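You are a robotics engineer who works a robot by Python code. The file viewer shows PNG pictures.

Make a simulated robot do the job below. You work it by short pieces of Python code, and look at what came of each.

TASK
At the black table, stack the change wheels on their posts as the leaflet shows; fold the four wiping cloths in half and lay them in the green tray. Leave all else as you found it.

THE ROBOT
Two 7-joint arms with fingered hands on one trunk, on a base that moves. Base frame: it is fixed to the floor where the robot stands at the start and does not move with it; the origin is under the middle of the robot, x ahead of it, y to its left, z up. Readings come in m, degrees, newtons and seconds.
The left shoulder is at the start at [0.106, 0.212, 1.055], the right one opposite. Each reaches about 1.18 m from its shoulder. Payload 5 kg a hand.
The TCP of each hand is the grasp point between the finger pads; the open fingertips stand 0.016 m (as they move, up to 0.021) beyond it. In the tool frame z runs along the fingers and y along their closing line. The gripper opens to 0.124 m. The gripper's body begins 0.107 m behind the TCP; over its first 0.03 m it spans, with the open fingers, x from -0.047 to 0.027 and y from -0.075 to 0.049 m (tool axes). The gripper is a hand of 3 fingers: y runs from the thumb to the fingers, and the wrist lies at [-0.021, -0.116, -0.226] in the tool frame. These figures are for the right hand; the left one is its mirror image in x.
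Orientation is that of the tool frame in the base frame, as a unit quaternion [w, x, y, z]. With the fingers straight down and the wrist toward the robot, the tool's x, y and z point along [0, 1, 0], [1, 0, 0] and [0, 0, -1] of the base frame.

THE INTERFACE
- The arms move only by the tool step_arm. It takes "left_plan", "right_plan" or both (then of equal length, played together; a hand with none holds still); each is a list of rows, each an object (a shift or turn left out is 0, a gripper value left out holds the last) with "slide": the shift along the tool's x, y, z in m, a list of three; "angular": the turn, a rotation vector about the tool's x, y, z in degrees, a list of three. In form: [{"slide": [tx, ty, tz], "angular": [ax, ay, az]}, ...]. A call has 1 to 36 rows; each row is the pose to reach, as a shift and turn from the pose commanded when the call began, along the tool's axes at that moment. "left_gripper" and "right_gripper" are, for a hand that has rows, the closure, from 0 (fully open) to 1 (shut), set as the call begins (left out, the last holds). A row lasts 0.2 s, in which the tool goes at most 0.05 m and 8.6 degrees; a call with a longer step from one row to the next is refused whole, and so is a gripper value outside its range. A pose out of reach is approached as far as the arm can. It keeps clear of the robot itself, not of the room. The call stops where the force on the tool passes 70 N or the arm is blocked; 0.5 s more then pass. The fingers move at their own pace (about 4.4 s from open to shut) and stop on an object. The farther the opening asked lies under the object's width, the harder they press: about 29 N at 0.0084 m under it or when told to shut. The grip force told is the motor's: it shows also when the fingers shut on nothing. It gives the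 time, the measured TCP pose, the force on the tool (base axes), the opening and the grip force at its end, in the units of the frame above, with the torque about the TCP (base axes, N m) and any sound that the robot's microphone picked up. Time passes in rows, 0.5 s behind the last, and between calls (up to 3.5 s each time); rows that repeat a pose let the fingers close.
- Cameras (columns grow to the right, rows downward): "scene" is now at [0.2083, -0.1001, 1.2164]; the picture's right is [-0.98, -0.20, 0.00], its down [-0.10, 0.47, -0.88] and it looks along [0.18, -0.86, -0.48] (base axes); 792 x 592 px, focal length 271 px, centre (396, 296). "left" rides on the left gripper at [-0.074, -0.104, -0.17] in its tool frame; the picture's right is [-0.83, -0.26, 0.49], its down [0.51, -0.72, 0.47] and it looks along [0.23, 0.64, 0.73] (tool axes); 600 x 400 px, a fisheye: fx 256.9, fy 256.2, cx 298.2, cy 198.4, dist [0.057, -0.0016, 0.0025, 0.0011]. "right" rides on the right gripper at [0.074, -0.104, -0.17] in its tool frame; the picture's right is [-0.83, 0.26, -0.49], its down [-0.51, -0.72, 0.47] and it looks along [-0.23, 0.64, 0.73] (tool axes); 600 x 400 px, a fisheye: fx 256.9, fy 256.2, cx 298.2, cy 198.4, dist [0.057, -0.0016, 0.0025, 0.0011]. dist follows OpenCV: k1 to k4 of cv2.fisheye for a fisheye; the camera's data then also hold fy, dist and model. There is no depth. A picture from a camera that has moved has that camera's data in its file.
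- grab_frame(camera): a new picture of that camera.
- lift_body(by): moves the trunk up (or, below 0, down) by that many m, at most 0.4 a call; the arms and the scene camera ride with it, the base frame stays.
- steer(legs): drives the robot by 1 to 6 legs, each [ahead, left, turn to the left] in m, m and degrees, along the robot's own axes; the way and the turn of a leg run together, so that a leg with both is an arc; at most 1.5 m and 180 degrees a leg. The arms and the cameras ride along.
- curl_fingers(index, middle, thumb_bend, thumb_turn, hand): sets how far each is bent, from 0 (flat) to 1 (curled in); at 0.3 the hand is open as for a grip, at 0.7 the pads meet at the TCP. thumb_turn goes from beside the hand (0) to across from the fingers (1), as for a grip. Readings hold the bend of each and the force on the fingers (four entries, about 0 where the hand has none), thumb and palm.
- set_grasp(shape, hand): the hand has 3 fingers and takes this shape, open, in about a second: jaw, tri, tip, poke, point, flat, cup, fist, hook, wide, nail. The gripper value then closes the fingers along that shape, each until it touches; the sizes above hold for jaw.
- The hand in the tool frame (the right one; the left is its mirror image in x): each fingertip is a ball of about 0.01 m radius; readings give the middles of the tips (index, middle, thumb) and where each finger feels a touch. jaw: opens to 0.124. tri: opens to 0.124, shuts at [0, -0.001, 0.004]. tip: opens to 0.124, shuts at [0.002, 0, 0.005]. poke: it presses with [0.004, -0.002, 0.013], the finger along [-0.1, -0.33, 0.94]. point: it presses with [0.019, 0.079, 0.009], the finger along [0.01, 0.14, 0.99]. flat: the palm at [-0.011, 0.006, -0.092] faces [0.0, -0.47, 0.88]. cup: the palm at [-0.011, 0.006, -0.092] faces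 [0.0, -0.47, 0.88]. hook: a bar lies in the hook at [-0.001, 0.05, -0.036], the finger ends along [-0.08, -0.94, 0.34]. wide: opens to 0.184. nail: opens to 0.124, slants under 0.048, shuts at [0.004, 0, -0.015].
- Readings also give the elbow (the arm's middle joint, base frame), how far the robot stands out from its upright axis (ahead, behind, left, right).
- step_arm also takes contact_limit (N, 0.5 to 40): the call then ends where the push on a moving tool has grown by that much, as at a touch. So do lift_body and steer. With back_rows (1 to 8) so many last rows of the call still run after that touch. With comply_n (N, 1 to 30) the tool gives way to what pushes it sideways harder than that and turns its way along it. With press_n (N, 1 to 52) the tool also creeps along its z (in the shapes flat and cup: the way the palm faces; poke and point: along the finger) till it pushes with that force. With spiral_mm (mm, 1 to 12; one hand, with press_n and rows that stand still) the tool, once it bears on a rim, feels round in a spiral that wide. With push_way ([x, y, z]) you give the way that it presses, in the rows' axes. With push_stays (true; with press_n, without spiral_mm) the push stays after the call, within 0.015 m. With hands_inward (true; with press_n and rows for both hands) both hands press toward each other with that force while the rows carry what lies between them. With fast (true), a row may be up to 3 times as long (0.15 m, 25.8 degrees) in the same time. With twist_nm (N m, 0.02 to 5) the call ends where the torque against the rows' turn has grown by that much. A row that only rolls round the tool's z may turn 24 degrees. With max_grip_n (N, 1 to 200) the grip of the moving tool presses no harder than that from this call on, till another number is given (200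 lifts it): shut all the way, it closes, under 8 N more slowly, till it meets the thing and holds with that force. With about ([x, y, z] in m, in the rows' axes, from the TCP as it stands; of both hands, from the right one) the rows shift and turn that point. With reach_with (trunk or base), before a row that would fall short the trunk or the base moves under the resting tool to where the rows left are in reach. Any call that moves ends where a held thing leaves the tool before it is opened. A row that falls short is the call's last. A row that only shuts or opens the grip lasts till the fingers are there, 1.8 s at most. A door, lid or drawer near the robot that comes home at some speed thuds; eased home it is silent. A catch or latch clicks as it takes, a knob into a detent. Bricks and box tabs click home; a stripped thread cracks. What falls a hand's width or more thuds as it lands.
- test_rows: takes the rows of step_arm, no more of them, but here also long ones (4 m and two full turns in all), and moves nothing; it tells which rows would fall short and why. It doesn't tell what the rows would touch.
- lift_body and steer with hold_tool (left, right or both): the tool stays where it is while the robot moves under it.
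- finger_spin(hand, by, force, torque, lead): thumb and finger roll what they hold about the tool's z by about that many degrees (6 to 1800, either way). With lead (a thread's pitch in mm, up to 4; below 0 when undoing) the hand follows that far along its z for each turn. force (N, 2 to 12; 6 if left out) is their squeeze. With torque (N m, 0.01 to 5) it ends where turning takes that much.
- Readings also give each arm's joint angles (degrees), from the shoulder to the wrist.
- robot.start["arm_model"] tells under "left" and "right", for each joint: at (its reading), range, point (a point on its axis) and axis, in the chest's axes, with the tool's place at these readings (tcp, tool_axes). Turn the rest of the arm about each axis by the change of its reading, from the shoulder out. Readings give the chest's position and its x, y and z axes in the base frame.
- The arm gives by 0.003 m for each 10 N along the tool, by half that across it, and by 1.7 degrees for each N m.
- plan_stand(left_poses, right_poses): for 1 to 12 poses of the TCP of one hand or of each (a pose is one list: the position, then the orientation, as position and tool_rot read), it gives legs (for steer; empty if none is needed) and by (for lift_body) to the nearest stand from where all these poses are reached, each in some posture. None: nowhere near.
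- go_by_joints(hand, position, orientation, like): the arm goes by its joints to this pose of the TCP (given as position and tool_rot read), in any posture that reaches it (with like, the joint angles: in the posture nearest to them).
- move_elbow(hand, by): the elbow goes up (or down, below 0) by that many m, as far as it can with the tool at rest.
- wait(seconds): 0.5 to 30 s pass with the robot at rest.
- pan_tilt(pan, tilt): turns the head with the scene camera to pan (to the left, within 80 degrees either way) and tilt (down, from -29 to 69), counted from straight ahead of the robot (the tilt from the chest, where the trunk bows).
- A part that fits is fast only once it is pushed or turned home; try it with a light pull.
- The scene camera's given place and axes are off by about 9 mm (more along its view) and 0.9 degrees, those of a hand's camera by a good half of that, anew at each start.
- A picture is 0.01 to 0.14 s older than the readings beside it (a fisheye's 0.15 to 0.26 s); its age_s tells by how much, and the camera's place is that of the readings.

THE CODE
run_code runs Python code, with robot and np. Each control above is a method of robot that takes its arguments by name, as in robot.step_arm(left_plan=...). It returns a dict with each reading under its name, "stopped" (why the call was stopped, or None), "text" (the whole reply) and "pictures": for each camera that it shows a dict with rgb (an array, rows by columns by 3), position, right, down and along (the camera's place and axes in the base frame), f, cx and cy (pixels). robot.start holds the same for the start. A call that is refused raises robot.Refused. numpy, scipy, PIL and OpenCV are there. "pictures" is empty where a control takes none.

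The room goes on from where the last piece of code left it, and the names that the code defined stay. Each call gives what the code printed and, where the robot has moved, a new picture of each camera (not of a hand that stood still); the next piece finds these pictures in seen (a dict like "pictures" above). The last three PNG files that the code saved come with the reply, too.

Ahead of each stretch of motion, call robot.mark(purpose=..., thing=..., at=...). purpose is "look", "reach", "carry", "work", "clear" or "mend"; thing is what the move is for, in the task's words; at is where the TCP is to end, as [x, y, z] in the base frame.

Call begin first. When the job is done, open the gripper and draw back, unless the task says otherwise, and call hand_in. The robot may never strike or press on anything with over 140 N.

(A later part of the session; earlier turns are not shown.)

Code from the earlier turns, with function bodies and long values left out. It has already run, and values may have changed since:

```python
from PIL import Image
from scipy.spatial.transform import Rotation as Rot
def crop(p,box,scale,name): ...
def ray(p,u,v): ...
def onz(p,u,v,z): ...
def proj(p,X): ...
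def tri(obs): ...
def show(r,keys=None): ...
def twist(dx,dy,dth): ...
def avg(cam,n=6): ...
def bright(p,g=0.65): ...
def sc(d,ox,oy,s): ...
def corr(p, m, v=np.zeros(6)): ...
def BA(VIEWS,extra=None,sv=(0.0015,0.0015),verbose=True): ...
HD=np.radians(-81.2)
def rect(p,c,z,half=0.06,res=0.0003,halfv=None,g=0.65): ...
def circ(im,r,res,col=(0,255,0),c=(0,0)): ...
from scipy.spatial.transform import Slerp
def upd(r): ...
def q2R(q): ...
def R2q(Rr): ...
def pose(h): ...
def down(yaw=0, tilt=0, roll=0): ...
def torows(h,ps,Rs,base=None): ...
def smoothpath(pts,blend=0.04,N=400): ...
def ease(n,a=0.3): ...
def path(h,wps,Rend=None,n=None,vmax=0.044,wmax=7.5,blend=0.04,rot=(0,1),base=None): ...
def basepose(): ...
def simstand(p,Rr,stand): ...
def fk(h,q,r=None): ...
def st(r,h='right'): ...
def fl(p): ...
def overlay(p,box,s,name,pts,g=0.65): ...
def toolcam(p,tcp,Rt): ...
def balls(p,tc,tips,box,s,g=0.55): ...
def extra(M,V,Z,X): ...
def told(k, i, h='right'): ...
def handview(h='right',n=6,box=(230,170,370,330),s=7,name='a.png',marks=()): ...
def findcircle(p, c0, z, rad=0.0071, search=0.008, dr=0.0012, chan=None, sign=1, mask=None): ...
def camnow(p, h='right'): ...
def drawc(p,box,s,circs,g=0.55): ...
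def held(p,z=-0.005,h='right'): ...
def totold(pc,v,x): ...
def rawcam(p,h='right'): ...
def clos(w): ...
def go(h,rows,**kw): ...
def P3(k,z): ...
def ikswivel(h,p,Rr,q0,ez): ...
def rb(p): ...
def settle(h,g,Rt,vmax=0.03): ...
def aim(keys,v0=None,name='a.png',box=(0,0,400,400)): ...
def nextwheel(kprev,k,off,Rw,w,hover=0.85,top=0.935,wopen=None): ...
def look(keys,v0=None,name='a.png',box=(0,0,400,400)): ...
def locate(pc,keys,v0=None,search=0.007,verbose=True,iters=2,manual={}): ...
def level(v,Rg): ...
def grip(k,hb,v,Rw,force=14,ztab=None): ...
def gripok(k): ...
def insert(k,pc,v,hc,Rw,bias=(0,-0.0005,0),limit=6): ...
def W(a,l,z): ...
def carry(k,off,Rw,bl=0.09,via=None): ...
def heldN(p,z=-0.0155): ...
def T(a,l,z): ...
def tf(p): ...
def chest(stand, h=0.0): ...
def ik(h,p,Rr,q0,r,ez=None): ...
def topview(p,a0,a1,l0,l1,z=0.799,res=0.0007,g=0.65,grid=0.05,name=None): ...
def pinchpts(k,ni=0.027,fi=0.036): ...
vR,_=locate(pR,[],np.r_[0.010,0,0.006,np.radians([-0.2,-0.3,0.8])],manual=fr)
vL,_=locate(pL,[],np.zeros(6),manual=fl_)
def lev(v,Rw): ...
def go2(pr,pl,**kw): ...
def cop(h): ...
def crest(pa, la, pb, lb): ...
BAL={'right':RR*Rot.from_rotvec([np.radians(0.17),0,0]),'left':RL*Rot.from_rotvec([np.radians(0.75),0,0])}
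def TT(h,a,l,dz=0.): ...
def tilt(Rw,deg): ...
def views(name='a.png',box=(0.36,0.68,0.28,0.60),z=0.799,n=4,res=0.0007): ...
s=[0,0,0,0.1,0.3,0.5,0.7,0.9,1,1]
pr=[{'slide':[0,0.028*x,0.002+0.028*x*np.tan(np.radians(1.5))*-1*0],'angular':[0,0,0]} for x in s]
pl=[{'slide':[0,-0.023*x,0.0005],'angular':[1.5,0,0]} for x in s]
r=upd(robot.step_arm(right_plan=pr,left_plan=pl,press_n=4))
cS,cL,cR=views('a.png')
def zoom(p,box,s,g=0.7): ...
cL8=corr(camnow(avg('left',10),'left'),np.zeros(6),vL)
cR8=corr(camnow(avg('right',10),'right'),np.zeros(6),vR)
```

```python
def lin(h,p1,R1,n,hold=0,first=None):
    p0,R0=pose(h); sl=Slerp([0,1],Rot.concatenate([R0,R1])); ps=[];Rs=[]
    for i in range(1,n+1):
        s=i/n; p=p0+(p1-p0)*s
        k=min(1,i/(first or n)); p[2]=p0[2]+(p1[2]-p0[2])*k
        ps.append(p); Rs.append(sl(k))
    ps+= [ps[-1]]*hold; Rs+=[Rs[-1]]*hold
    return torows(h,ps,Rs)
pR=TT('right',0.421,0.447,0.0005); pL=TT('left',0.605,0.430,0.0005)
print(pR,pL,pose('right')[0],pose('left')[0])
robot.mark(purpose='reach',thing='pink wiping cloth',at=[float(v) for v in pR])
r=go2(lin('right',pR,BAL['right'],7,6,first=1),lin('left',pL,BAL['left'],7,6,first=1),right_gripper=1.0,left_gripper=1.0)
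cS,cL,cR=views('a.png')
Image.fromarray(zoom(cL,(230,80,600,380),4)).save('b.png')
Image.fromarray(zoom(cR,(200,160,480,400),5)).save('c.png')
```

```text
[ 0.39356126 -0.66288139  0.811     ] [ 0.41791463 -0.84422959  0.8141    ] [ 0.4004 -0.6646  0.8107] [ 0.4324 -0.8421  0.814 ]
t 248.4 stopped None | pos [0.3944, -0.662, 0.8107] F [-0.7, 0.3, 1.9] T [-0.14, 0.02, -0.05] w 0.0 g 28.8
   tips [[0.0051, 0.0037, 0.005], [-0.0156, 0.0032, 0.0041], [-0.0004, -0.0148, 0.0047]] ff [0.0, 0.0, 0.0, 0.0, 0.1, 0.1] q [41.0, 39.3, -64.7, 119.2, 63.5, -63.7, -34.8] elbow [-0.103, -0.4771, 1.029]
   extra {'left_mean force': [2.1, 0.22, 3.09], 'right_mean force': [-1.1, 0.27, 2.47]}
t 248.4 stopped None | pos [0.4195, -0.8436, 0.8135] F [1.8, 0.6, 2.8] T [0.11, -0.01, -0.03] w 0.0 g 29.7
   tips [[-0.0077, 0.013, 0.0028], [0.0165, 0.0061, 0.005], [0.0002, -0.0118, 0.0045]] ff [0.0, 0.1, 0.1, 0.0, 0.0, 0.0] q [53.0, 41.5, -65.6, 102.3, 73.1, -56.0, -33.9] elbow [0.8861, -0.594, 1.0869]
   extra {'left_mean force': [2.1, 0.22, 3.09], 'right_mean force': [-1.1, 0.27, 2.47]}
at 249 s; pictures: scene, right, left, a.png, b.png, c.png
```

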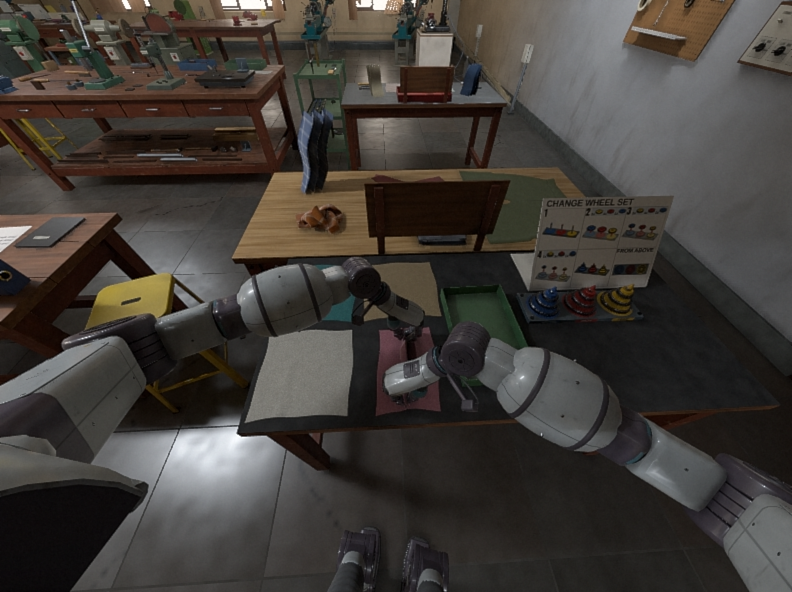

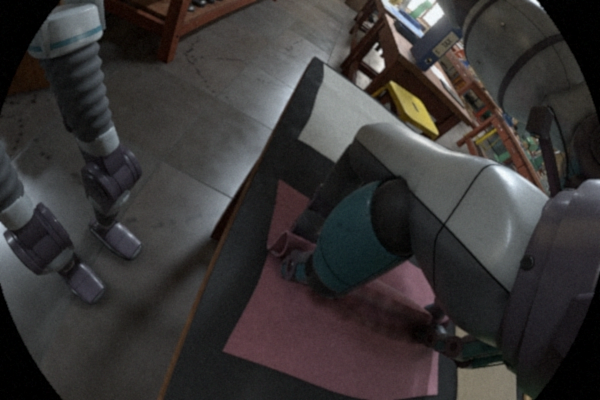

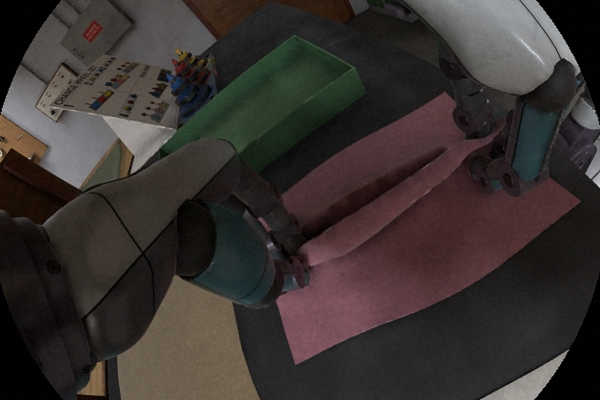

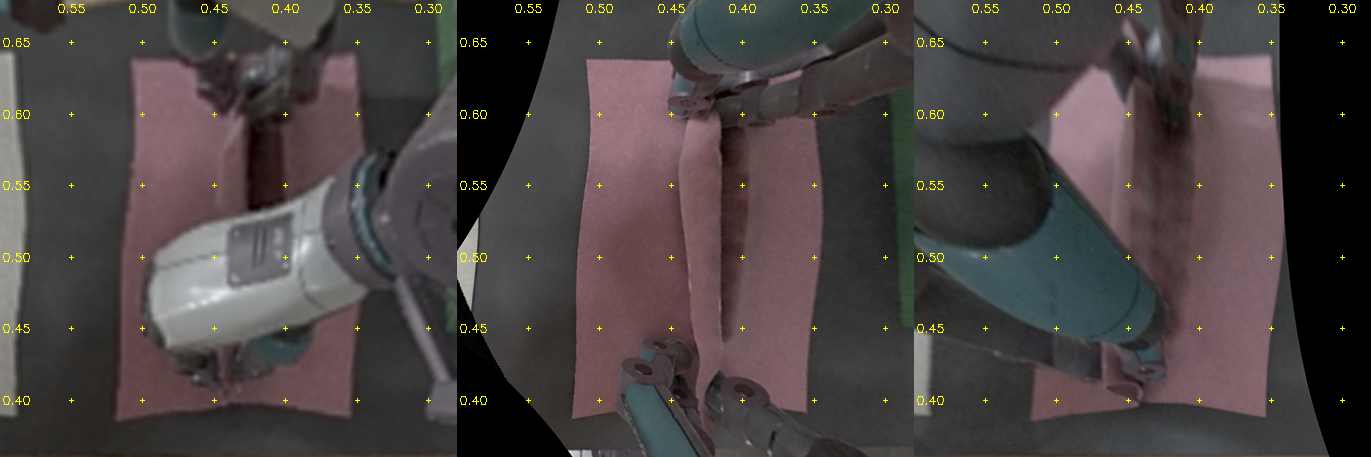

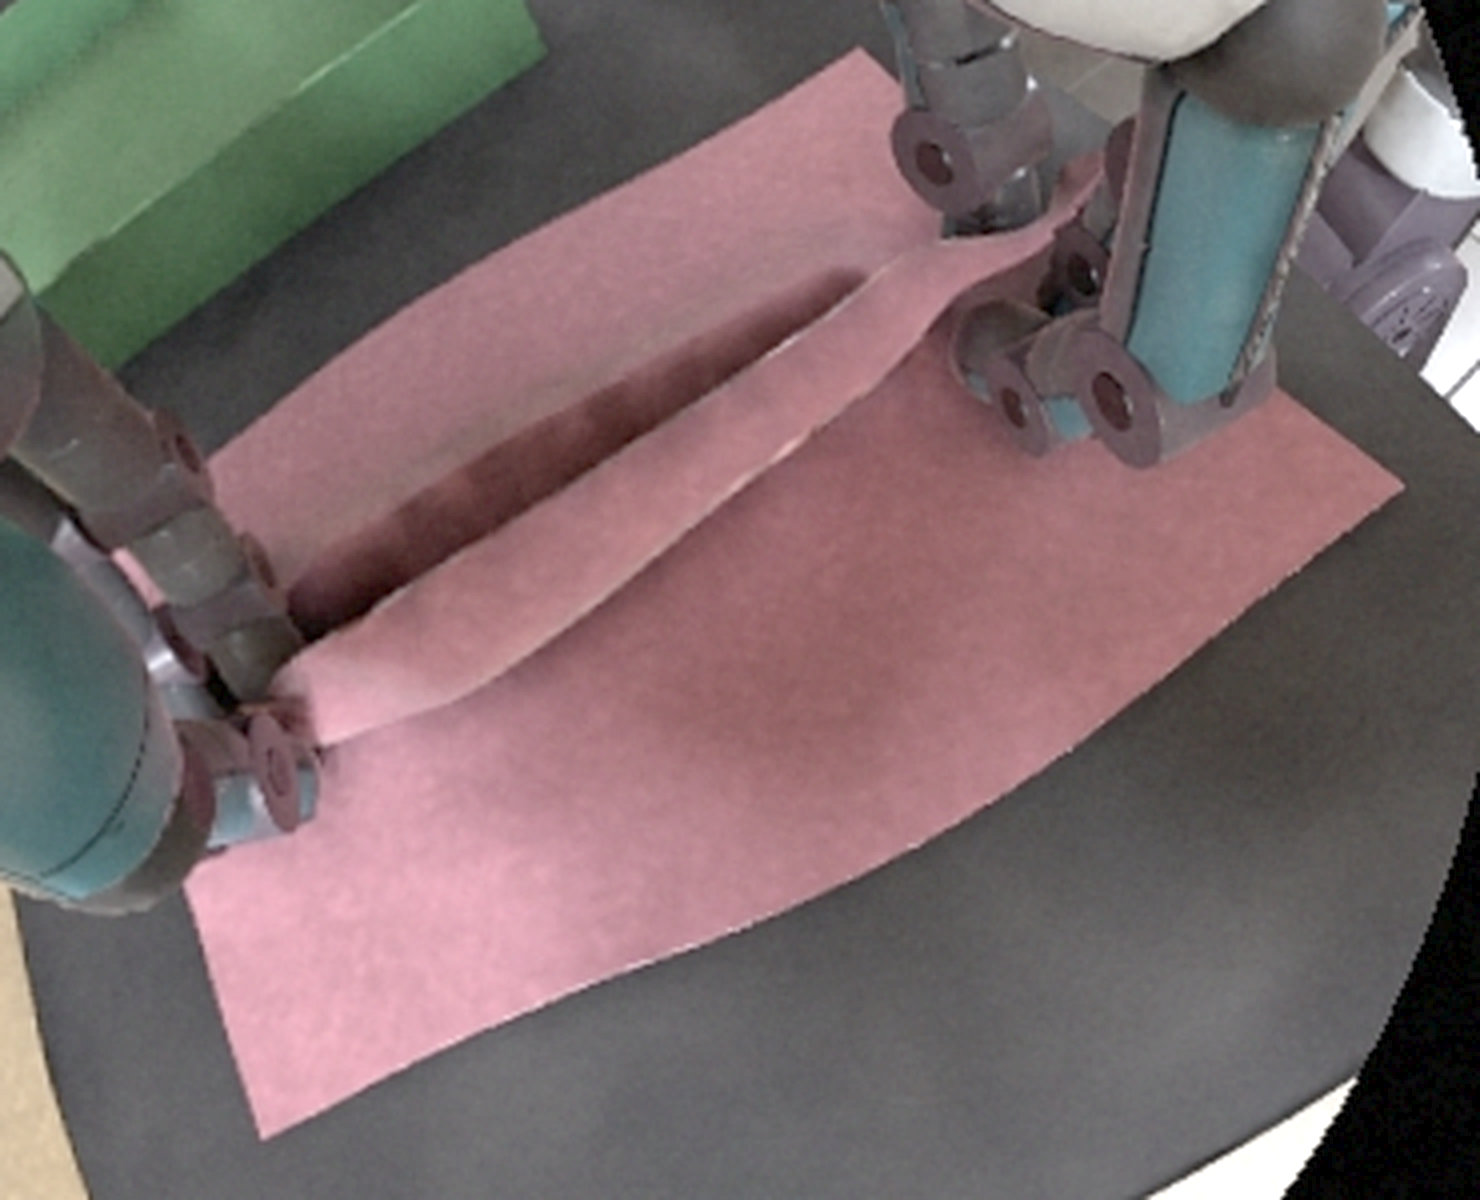

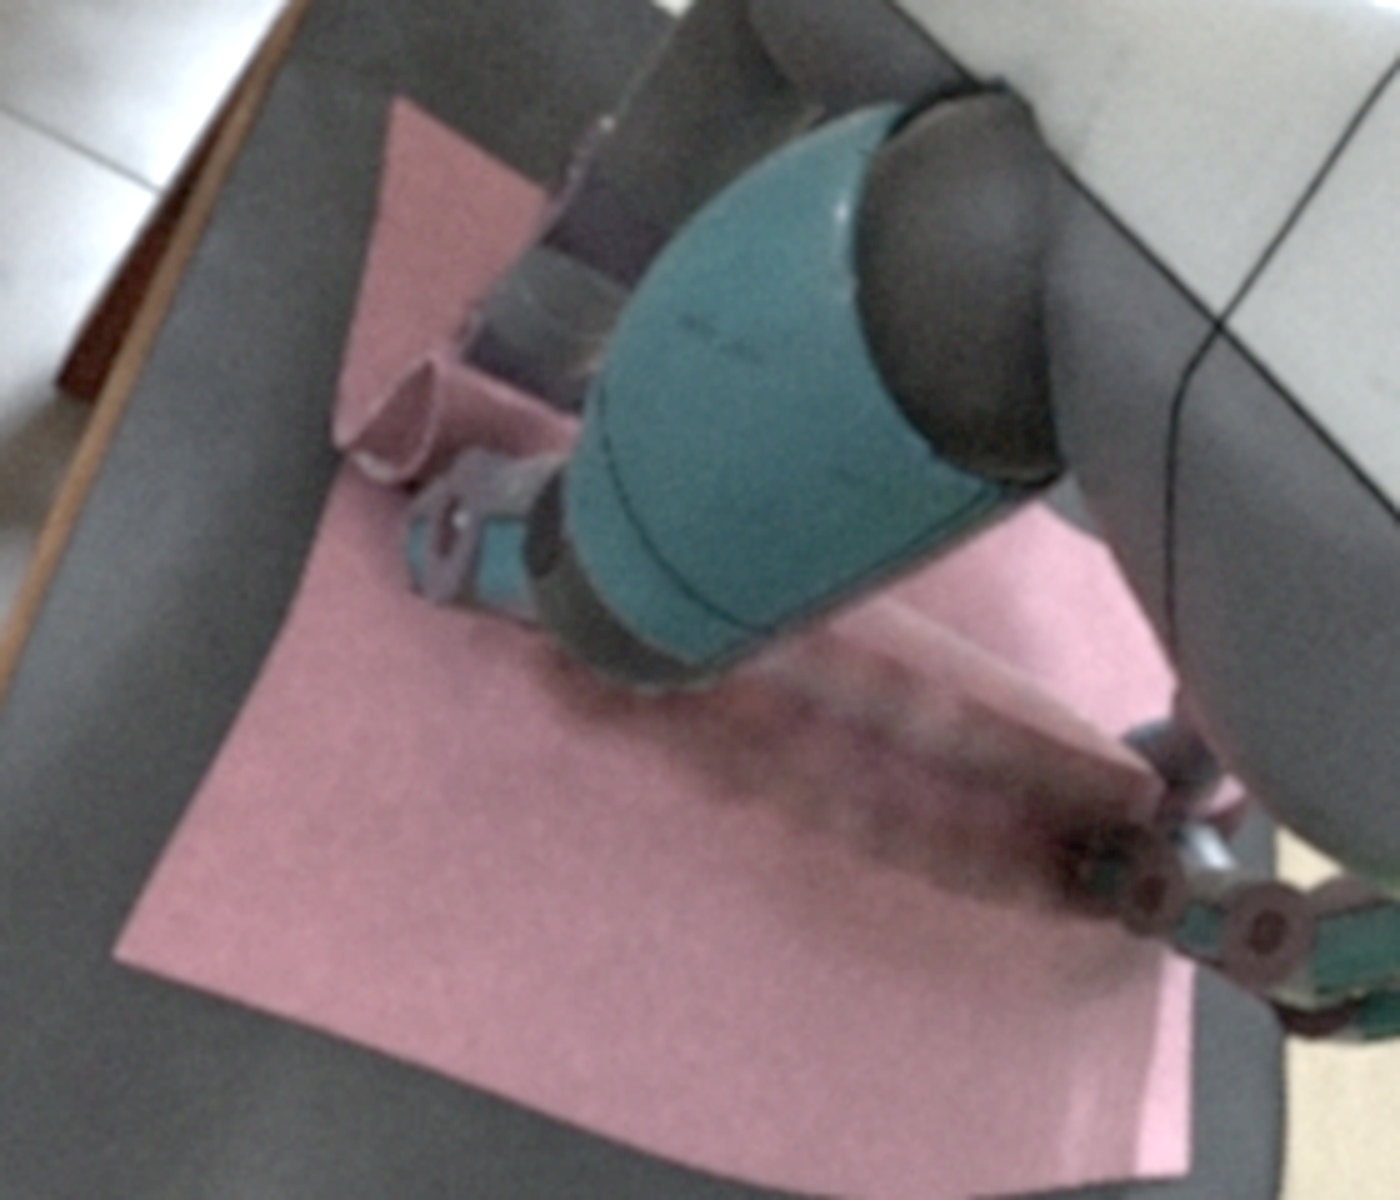

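```python
def liftrows(h,dzs,dxy=None):
    p0,R0=pose(h); return torows(h,[p0+[0,0,d] for d in dzs],[R0]*len(dzs))
dz=[0.003,0.008,0.016,0.026,0.038,0.05,0.058,0.062]
robot.mark(purpose='work',thing='fold the pink wiping cloth',at=[float(v) for v in pose('right')[0]+[0,0,0.062]])
r=go2(liftrows('right',dz),liftrows('left',dz))
cS,cL,cR=views('a.png')
Image.fromarray(zoom(cL,(230,80,600,400),4)).save('b.png')
Image.fromarray(zoom(cR,(200,160,480,400),5)).save('c.png')
```

```text
t 250.6 stopped None | pos [0.3945, -0.6632, 0.8727] F [0.1, -0.9, 0.5] T [-0.11, 0.06, -0.03] w 0.0 g 29.4
   tips [[0.0079, 0.004, 0.0049], [-0.0152, 0.0033, 0.0045], [0.0002, -0.0142, 0.003]] ff [0.1, 0.1, 0.0, 0.0, 0.1, 0.0] q [44.3, 39.9, -62.5, 124.4, 65.9, -68.2, -30.1] elbow [-0.109, -0.4951, 1.045]
t 250.6 stopped None | pos [0.4191, -0.8446, 0.8752] F [0.0, 0.7, 0.3] T [0.14, -0.05, -0.06] w 0.0 g 29.1
   tips [[-0.0077, 0.013, 0.0028], [0.0158, 0.0064, 0.0059], [-0.0001, -0.0104, 0.0038]] ff [0.0, 0.0, 0.1, 0.0, 0.0, 0.0] q [55.9, 43.0, -63.6, 107.1, 74.4, -60.2, -29.9] elbow [0.8948, -0.603, 1.107]
at 251 s; pictures: scene, right, left, a.png, b.png, c.png
```

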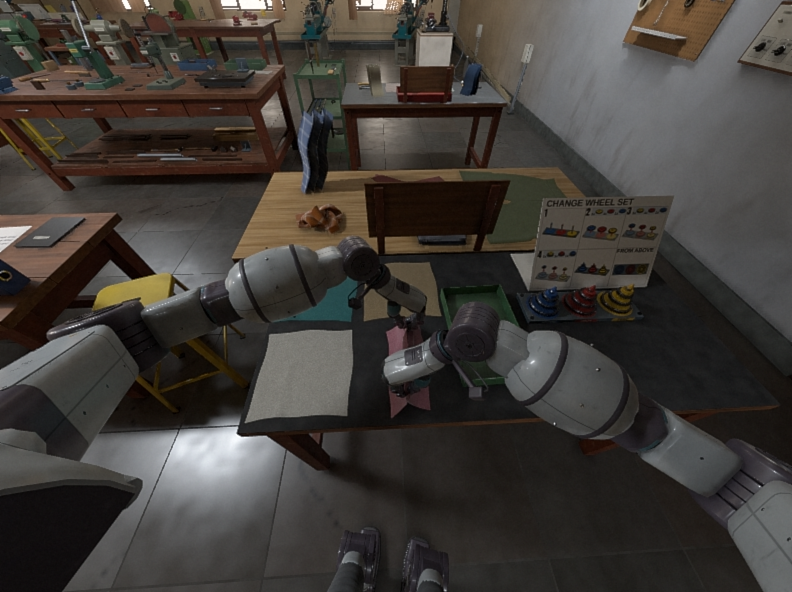

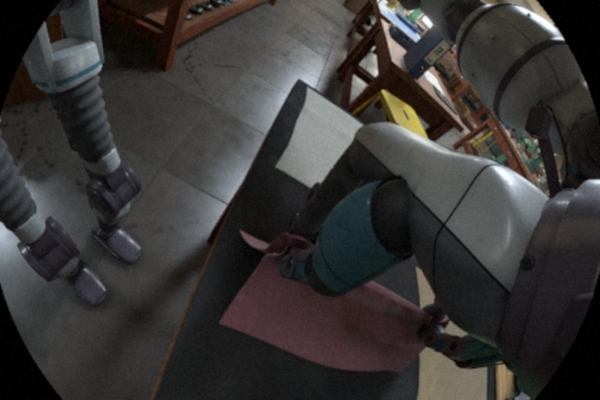

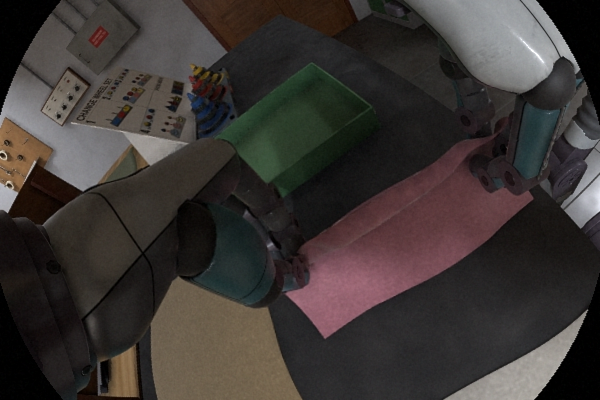

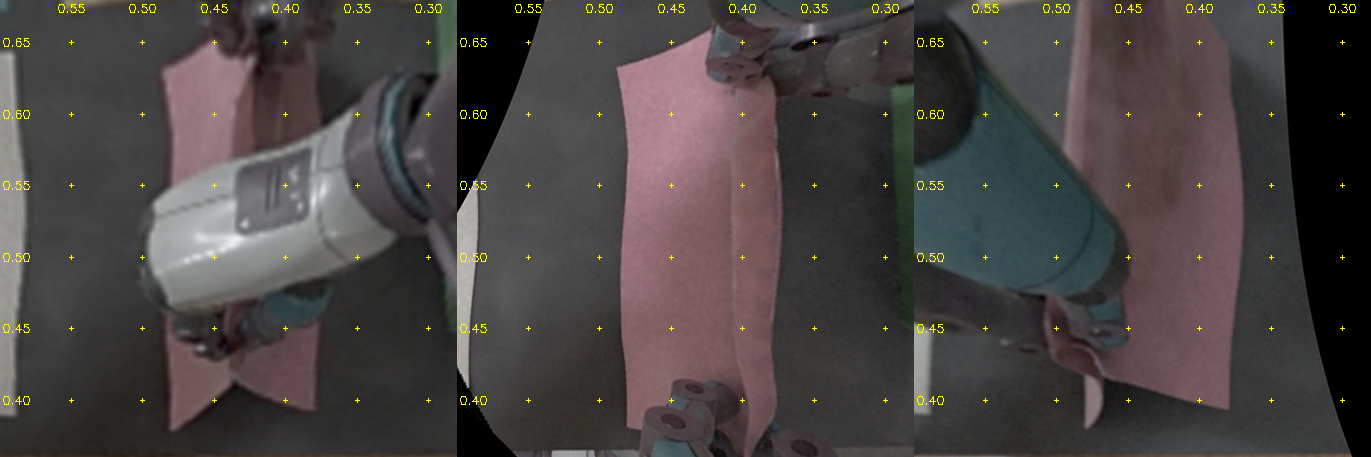

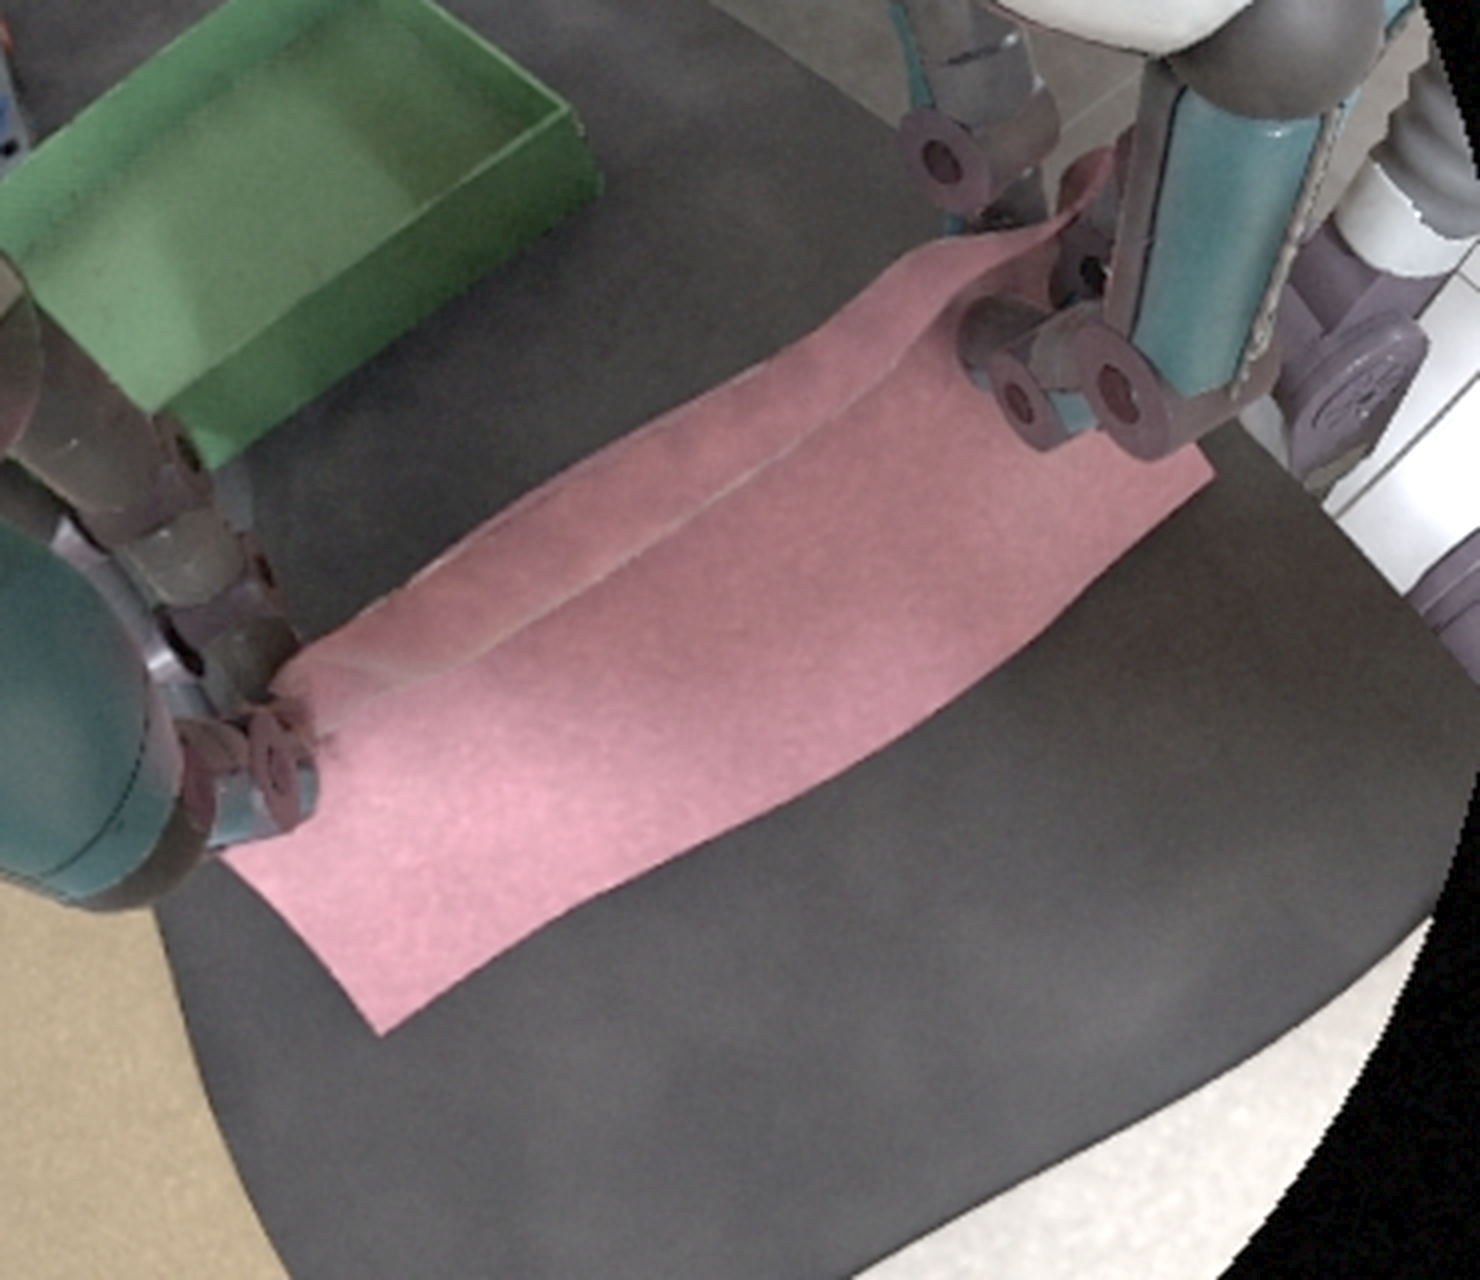

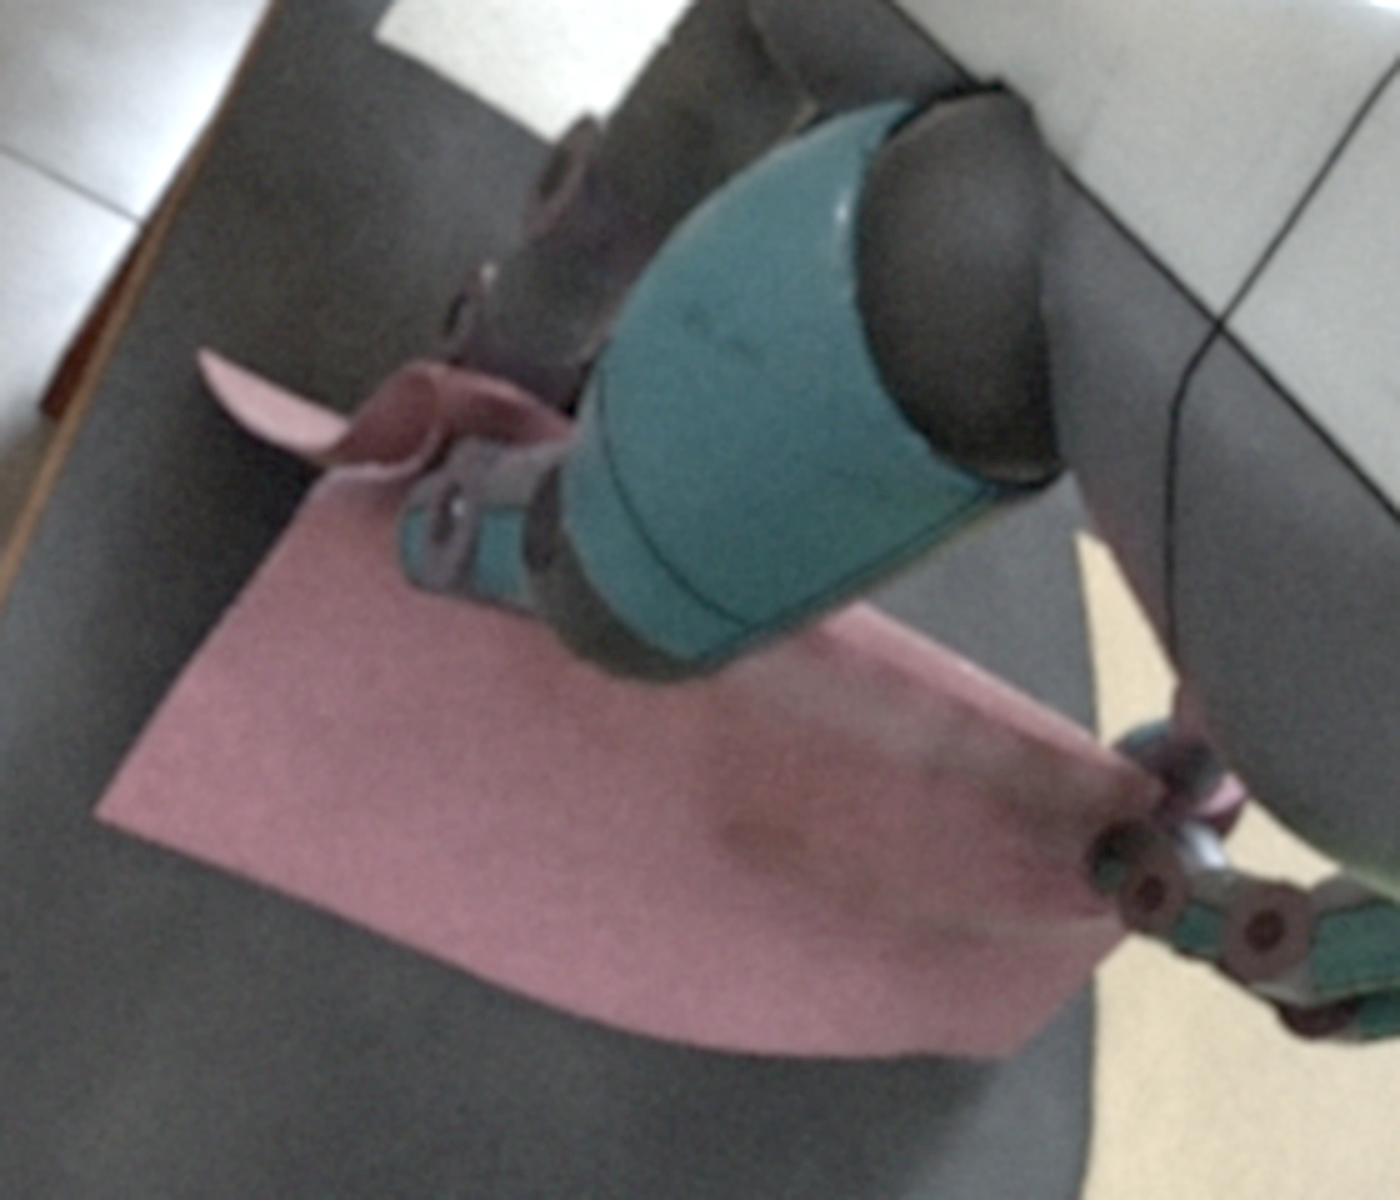

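```python
def Rz(d): return Rot.from_rotvec([0,0,np.radians(d)])
AHv=np.array([np.cos(HD),np.sin(HD),0]); LFv=np.array([-np.sin(HD),np.cos(HD),0])
def pair(wps,dyaw=0,vmax=0.03,blend=0.04,rot=(0,1),dsep=0,n=None,tR=0,tL=0,trot=(0,1)):
    # wps: shifts (da,dl,dz) of the middle between the hands from where it is now
    (pr,Rr),(pl,Rl)=pose('right'),pose('left'); m=(pr+pl)/2; d=(pl-pr)/2; u=d/np.linalg.norm(d)
    f,Ln=smoothpath([m]+[m+w[0]*AHv+w[1]*LFv+[0,0,w[2]] for w in wps],blend)
    for k in ([n] if n else range(3,37)):
        s=ease(k); ms=f(s)
        if np.linalg.norm(np.diff(np.vstack([m,ms]),axis=0),axis=1).max()<=vmax: break
    kk=np.clip((s-rot[0])/(rot[1]-rot[0]),0,1); kt=np.clip((s-trot[0])/(trot[1]-trot[0]),0,1)
    PR=[];PL=[];RR=[];RL=[]
    for mi,ki,ti in zip(ms,kk,kt):
        Q=Rz(dyaw*ki); di=Q.apply(d+u*dsep*ki/2); PR.append(mi-di); PL.append(mi+di); RR.append(tilt(Q*Rr,tR*ti)); RL.append(tilt(Q*Rl,tL*ti))
    return torows('right',PR,RR),torows('left',PL,RL),PR[-1],PL[-1]
a0,l0,z0=0.513,0.4325,0.062
W=[(0.525,0.428,0.108),(0.607,0.365,0.116),(0.608,0.29,0.105),(0.608,0.245,0.085),(0.608,0.205,0.066)]
pr,pl,eR,eL=pair([(a-a0,l-l0,z-z0) for a,l,z in W],dyaw=4.3,rot=(0.1,0.55),dsep=-0.002,vmax=0.026)
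print(len(pr),tf(eR),tf(eL))
robot.mark(purpose='carry',thing='folded pink wiping cloth to the green tray',at=[float(v) for v in eR])
r=go2(pr,pl)
cS,cL,cR=views('a.png',box=(0.42,0.80,0.04,0.36),z=0.802)
Image.fromarray(zoom(cL,(200,60,600,400),4)).save('b.png')
Image.fromarray(zoom(cR,(160,140,480,400),5)).save('c.png')
```

```text
15 [0.51457251 0.20180733 0.87671366] [0.69534676 0.21198658 0.87918634]
t 254.4 stopped None | pos [0.1774, -0.7939, 0.8757] F [-0.3, 0.0, 0.0] T [-0.1, -0.03, -0.04] w 0.0 g 29.1
   tips [[0.0094, 0.0039, 0.0054], [-0.0153, 0.002, 0.003], [0.0002, -0.0142, 0.003]] ff [0.0, 0.1, 0.0, 0.0, 0.1, 0.0] q [48.0, 52.0, -51.9, 105.2, 92.0, -73.3, -64.6] elbow [-0.1849, -0.4729, 1.1188]
t 254.4 stopped None | pos [0.2158, -0.9709, 0.8788] F [0.2, 0.2, 0.4] T [0.09, -0.02, -0.03] w 0.0 g 29.1
   tips [[-0.0079, 0.0117, 0.0029], [0.0158, 0.0064, 0.0059], [-0.0001, -0.0104, 0.0038]] ff [0.1, 0.0, 0.1, 0.0, 0.0, 0.0] q [66.4, 15.8, -66.8, 77.9, 69.8, -60.8, -26.9] elbow [0.6851, -0.7109, 1.103]
at 254 s; pictures: scene, right, left, a.png, b.png, c.png
```

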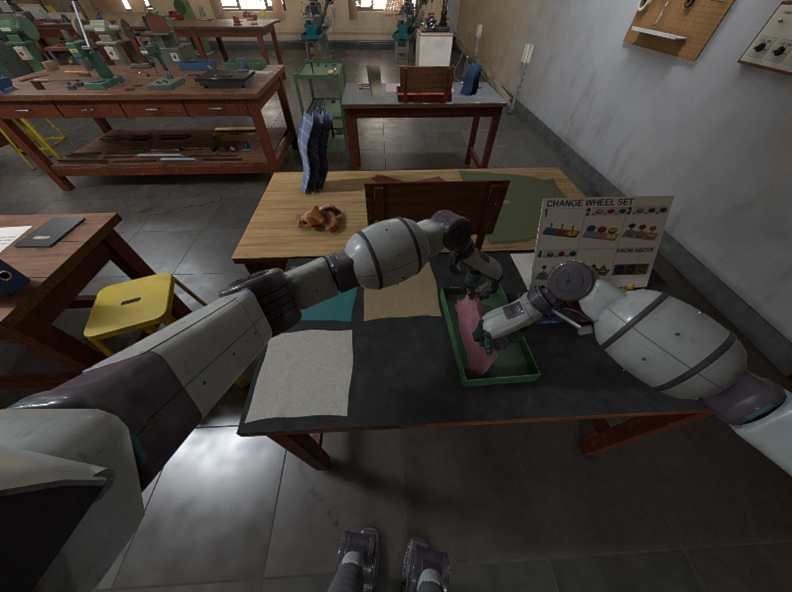

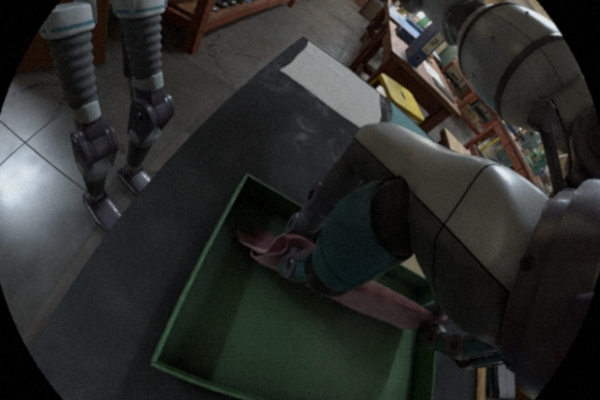

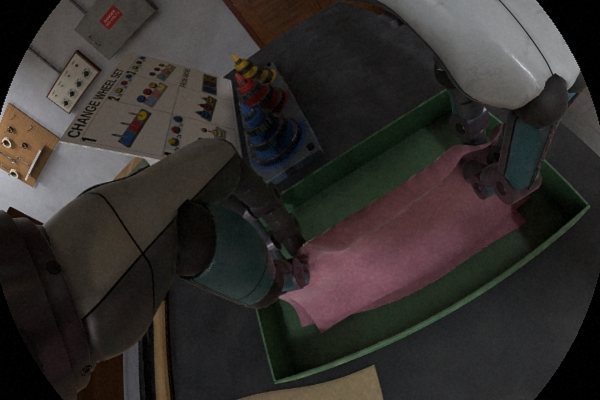

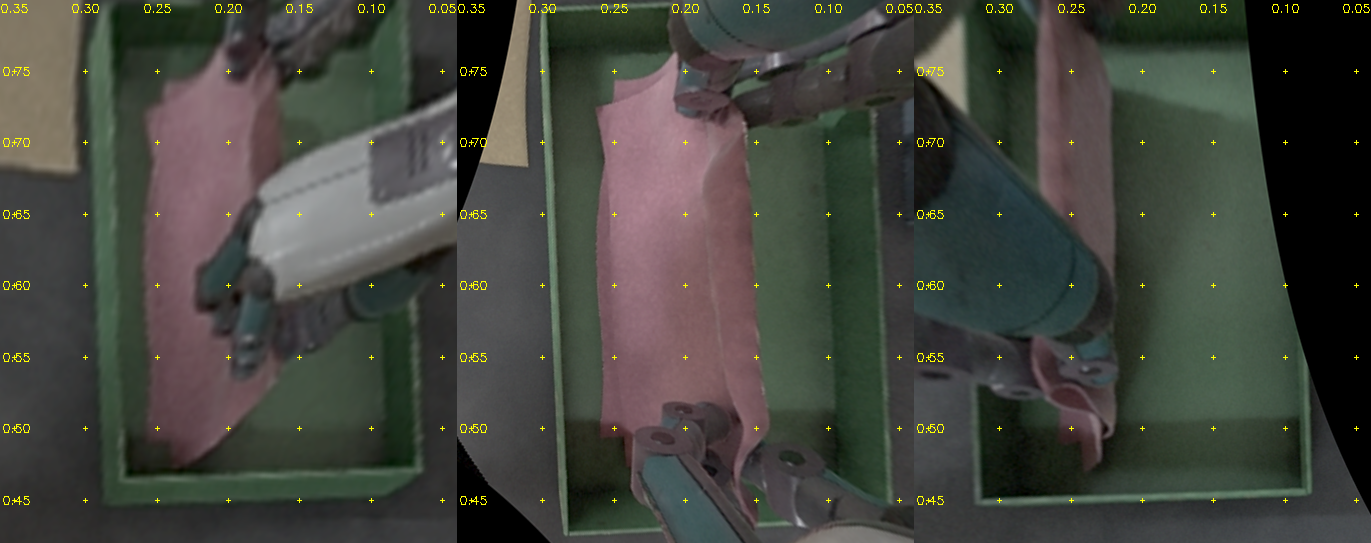

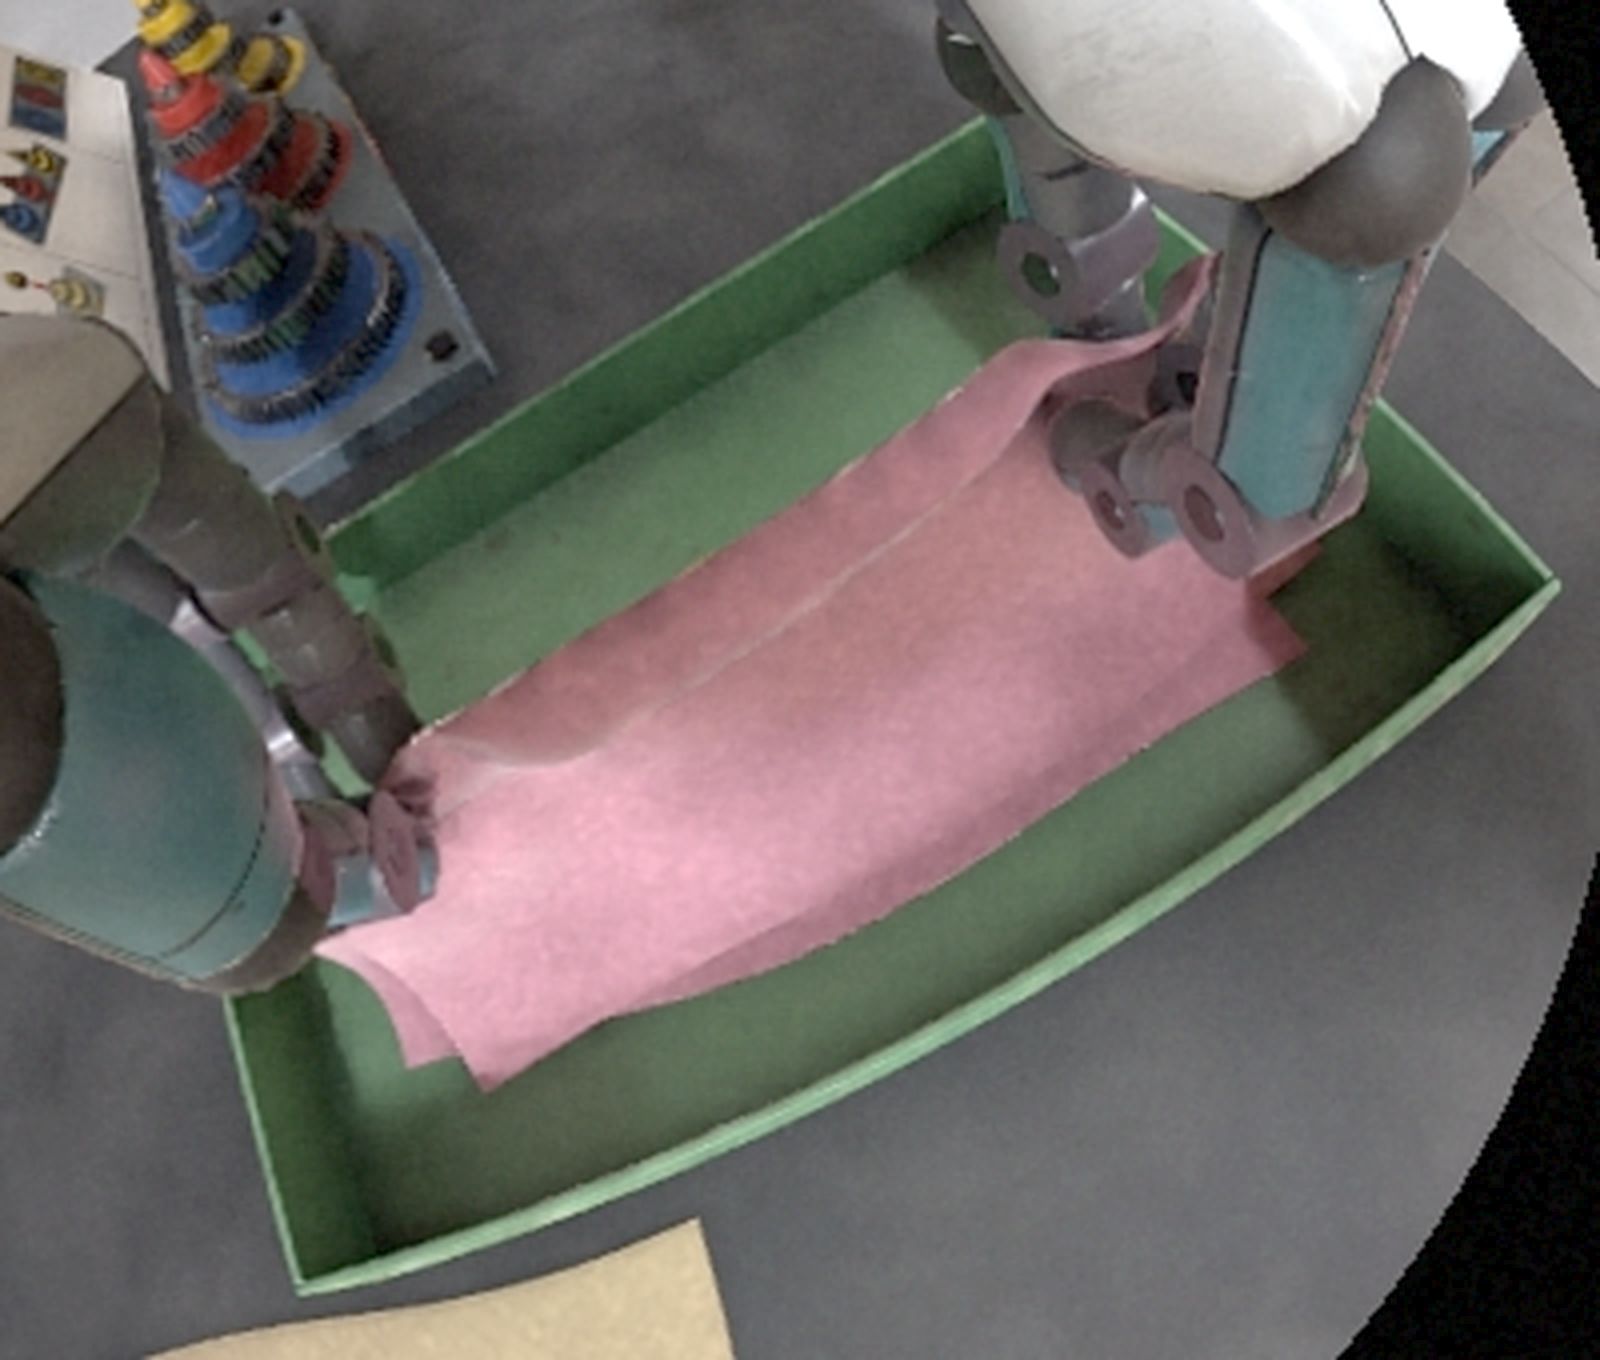

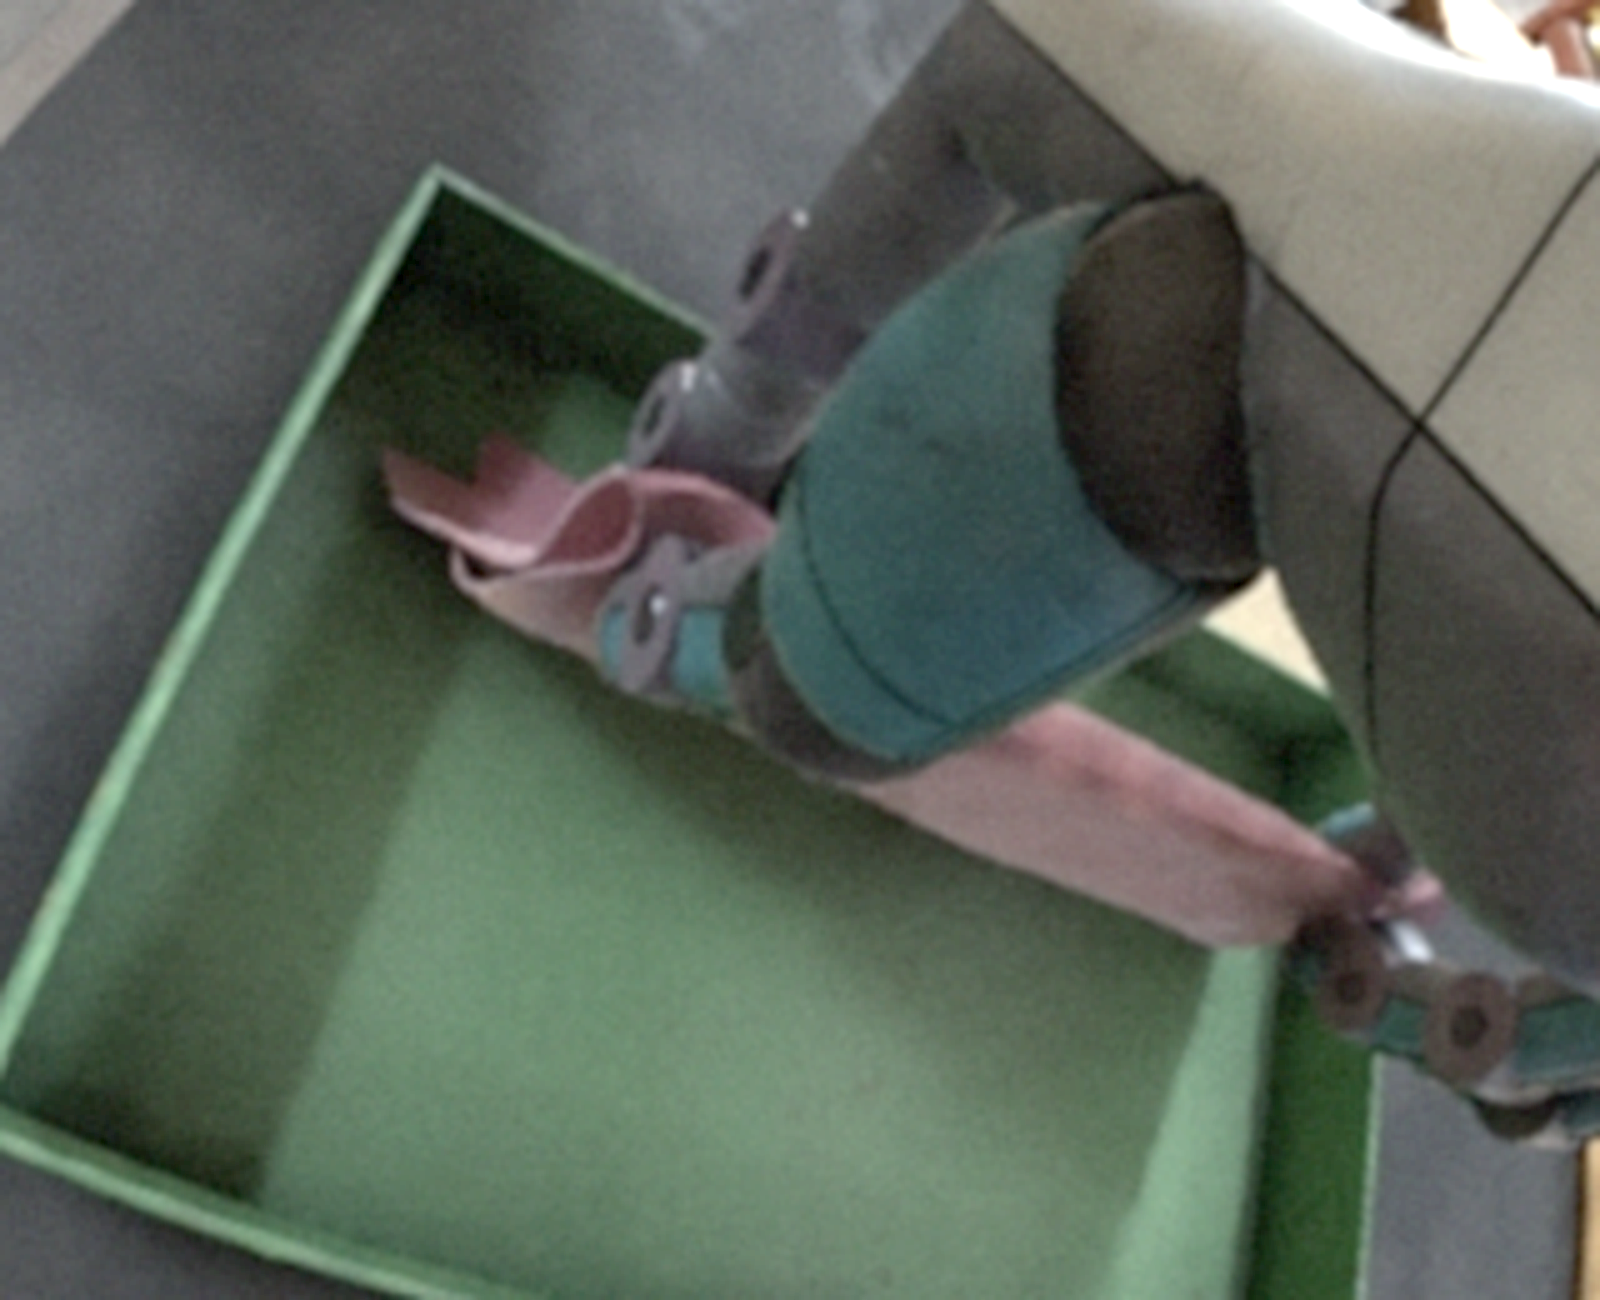

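```python
a0,l0,z0=0.608,0.205,0.066
W=[(0.609,0.178,0.042),(0.610,0.166,0.013)]
pr,pl,eR,eL=pair([(a-a0,l-l0,z-z0) for a,l,z in W],vmax=0.016,blend=0.02,tR=-12,tL=12)
print(len(pr),tf(eR),tf(eL))
robot.mark(purpose='carry',thing='folded pink wiping cloth into the green tray',at=[float(v) for v in eR])
r=go2(pr,pl)
cS,cL,cR=views('a.png',box=(0.42,0.80,0.04,0.36),z=0.802)
Image.fromarray(zoom(cL,(200,60,600,400),3)).save('b.png')
Image.fromarray(zoom(cR,(160,140,480,400),4)).save('c.png')
```

```text
6 [0.51639382 0.16257793 0.8227    ] [0.6971849  0.17344741 0.8258    ]
t 256.1 stopped None | pos [0.1398, -0.802, 0.8228] F [0.1, -0.2, 0.7] T [-0.13, 0.06, -0.04] w 0.0 g 28.9
   tips [[0.0094, 0.0039, 0.0054], [-0.0149, 0.0005, 0.0019], [0.0002, -0.0142, 0.003]] ff [0.0, 0.0, 0.0, 0.0, 0.0, 0.0] q [42.2, 51.8, -48.3, 93.1, 105.5, -71.7, -83.7] elbow [-0.1829, -0.4489, 1.101]
t 256.1 stopped None | pos [0.177, -0.9785, 0.8261] F [-0.1, 0.5, 0.6] T [0.08, -0.04, 0.0] w 0.0 g 28.5
   tips [[-0.0079, 0.0117, 0.0029], [0.0158, 0.0064, 0.0059], [-0.0001, -0.0104, 0.0038]] ff [0.1, 0.1, 0.0, 0.0, 0.1, 0.0] q [69.3, 5.2, -72.2, 63.1, 65.4, -65.4, -26.2] elbow [0.594, -0.7248, 1.1151]
at 256 s; pictures: scene, right, left, a.png, b.png, c.png
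```

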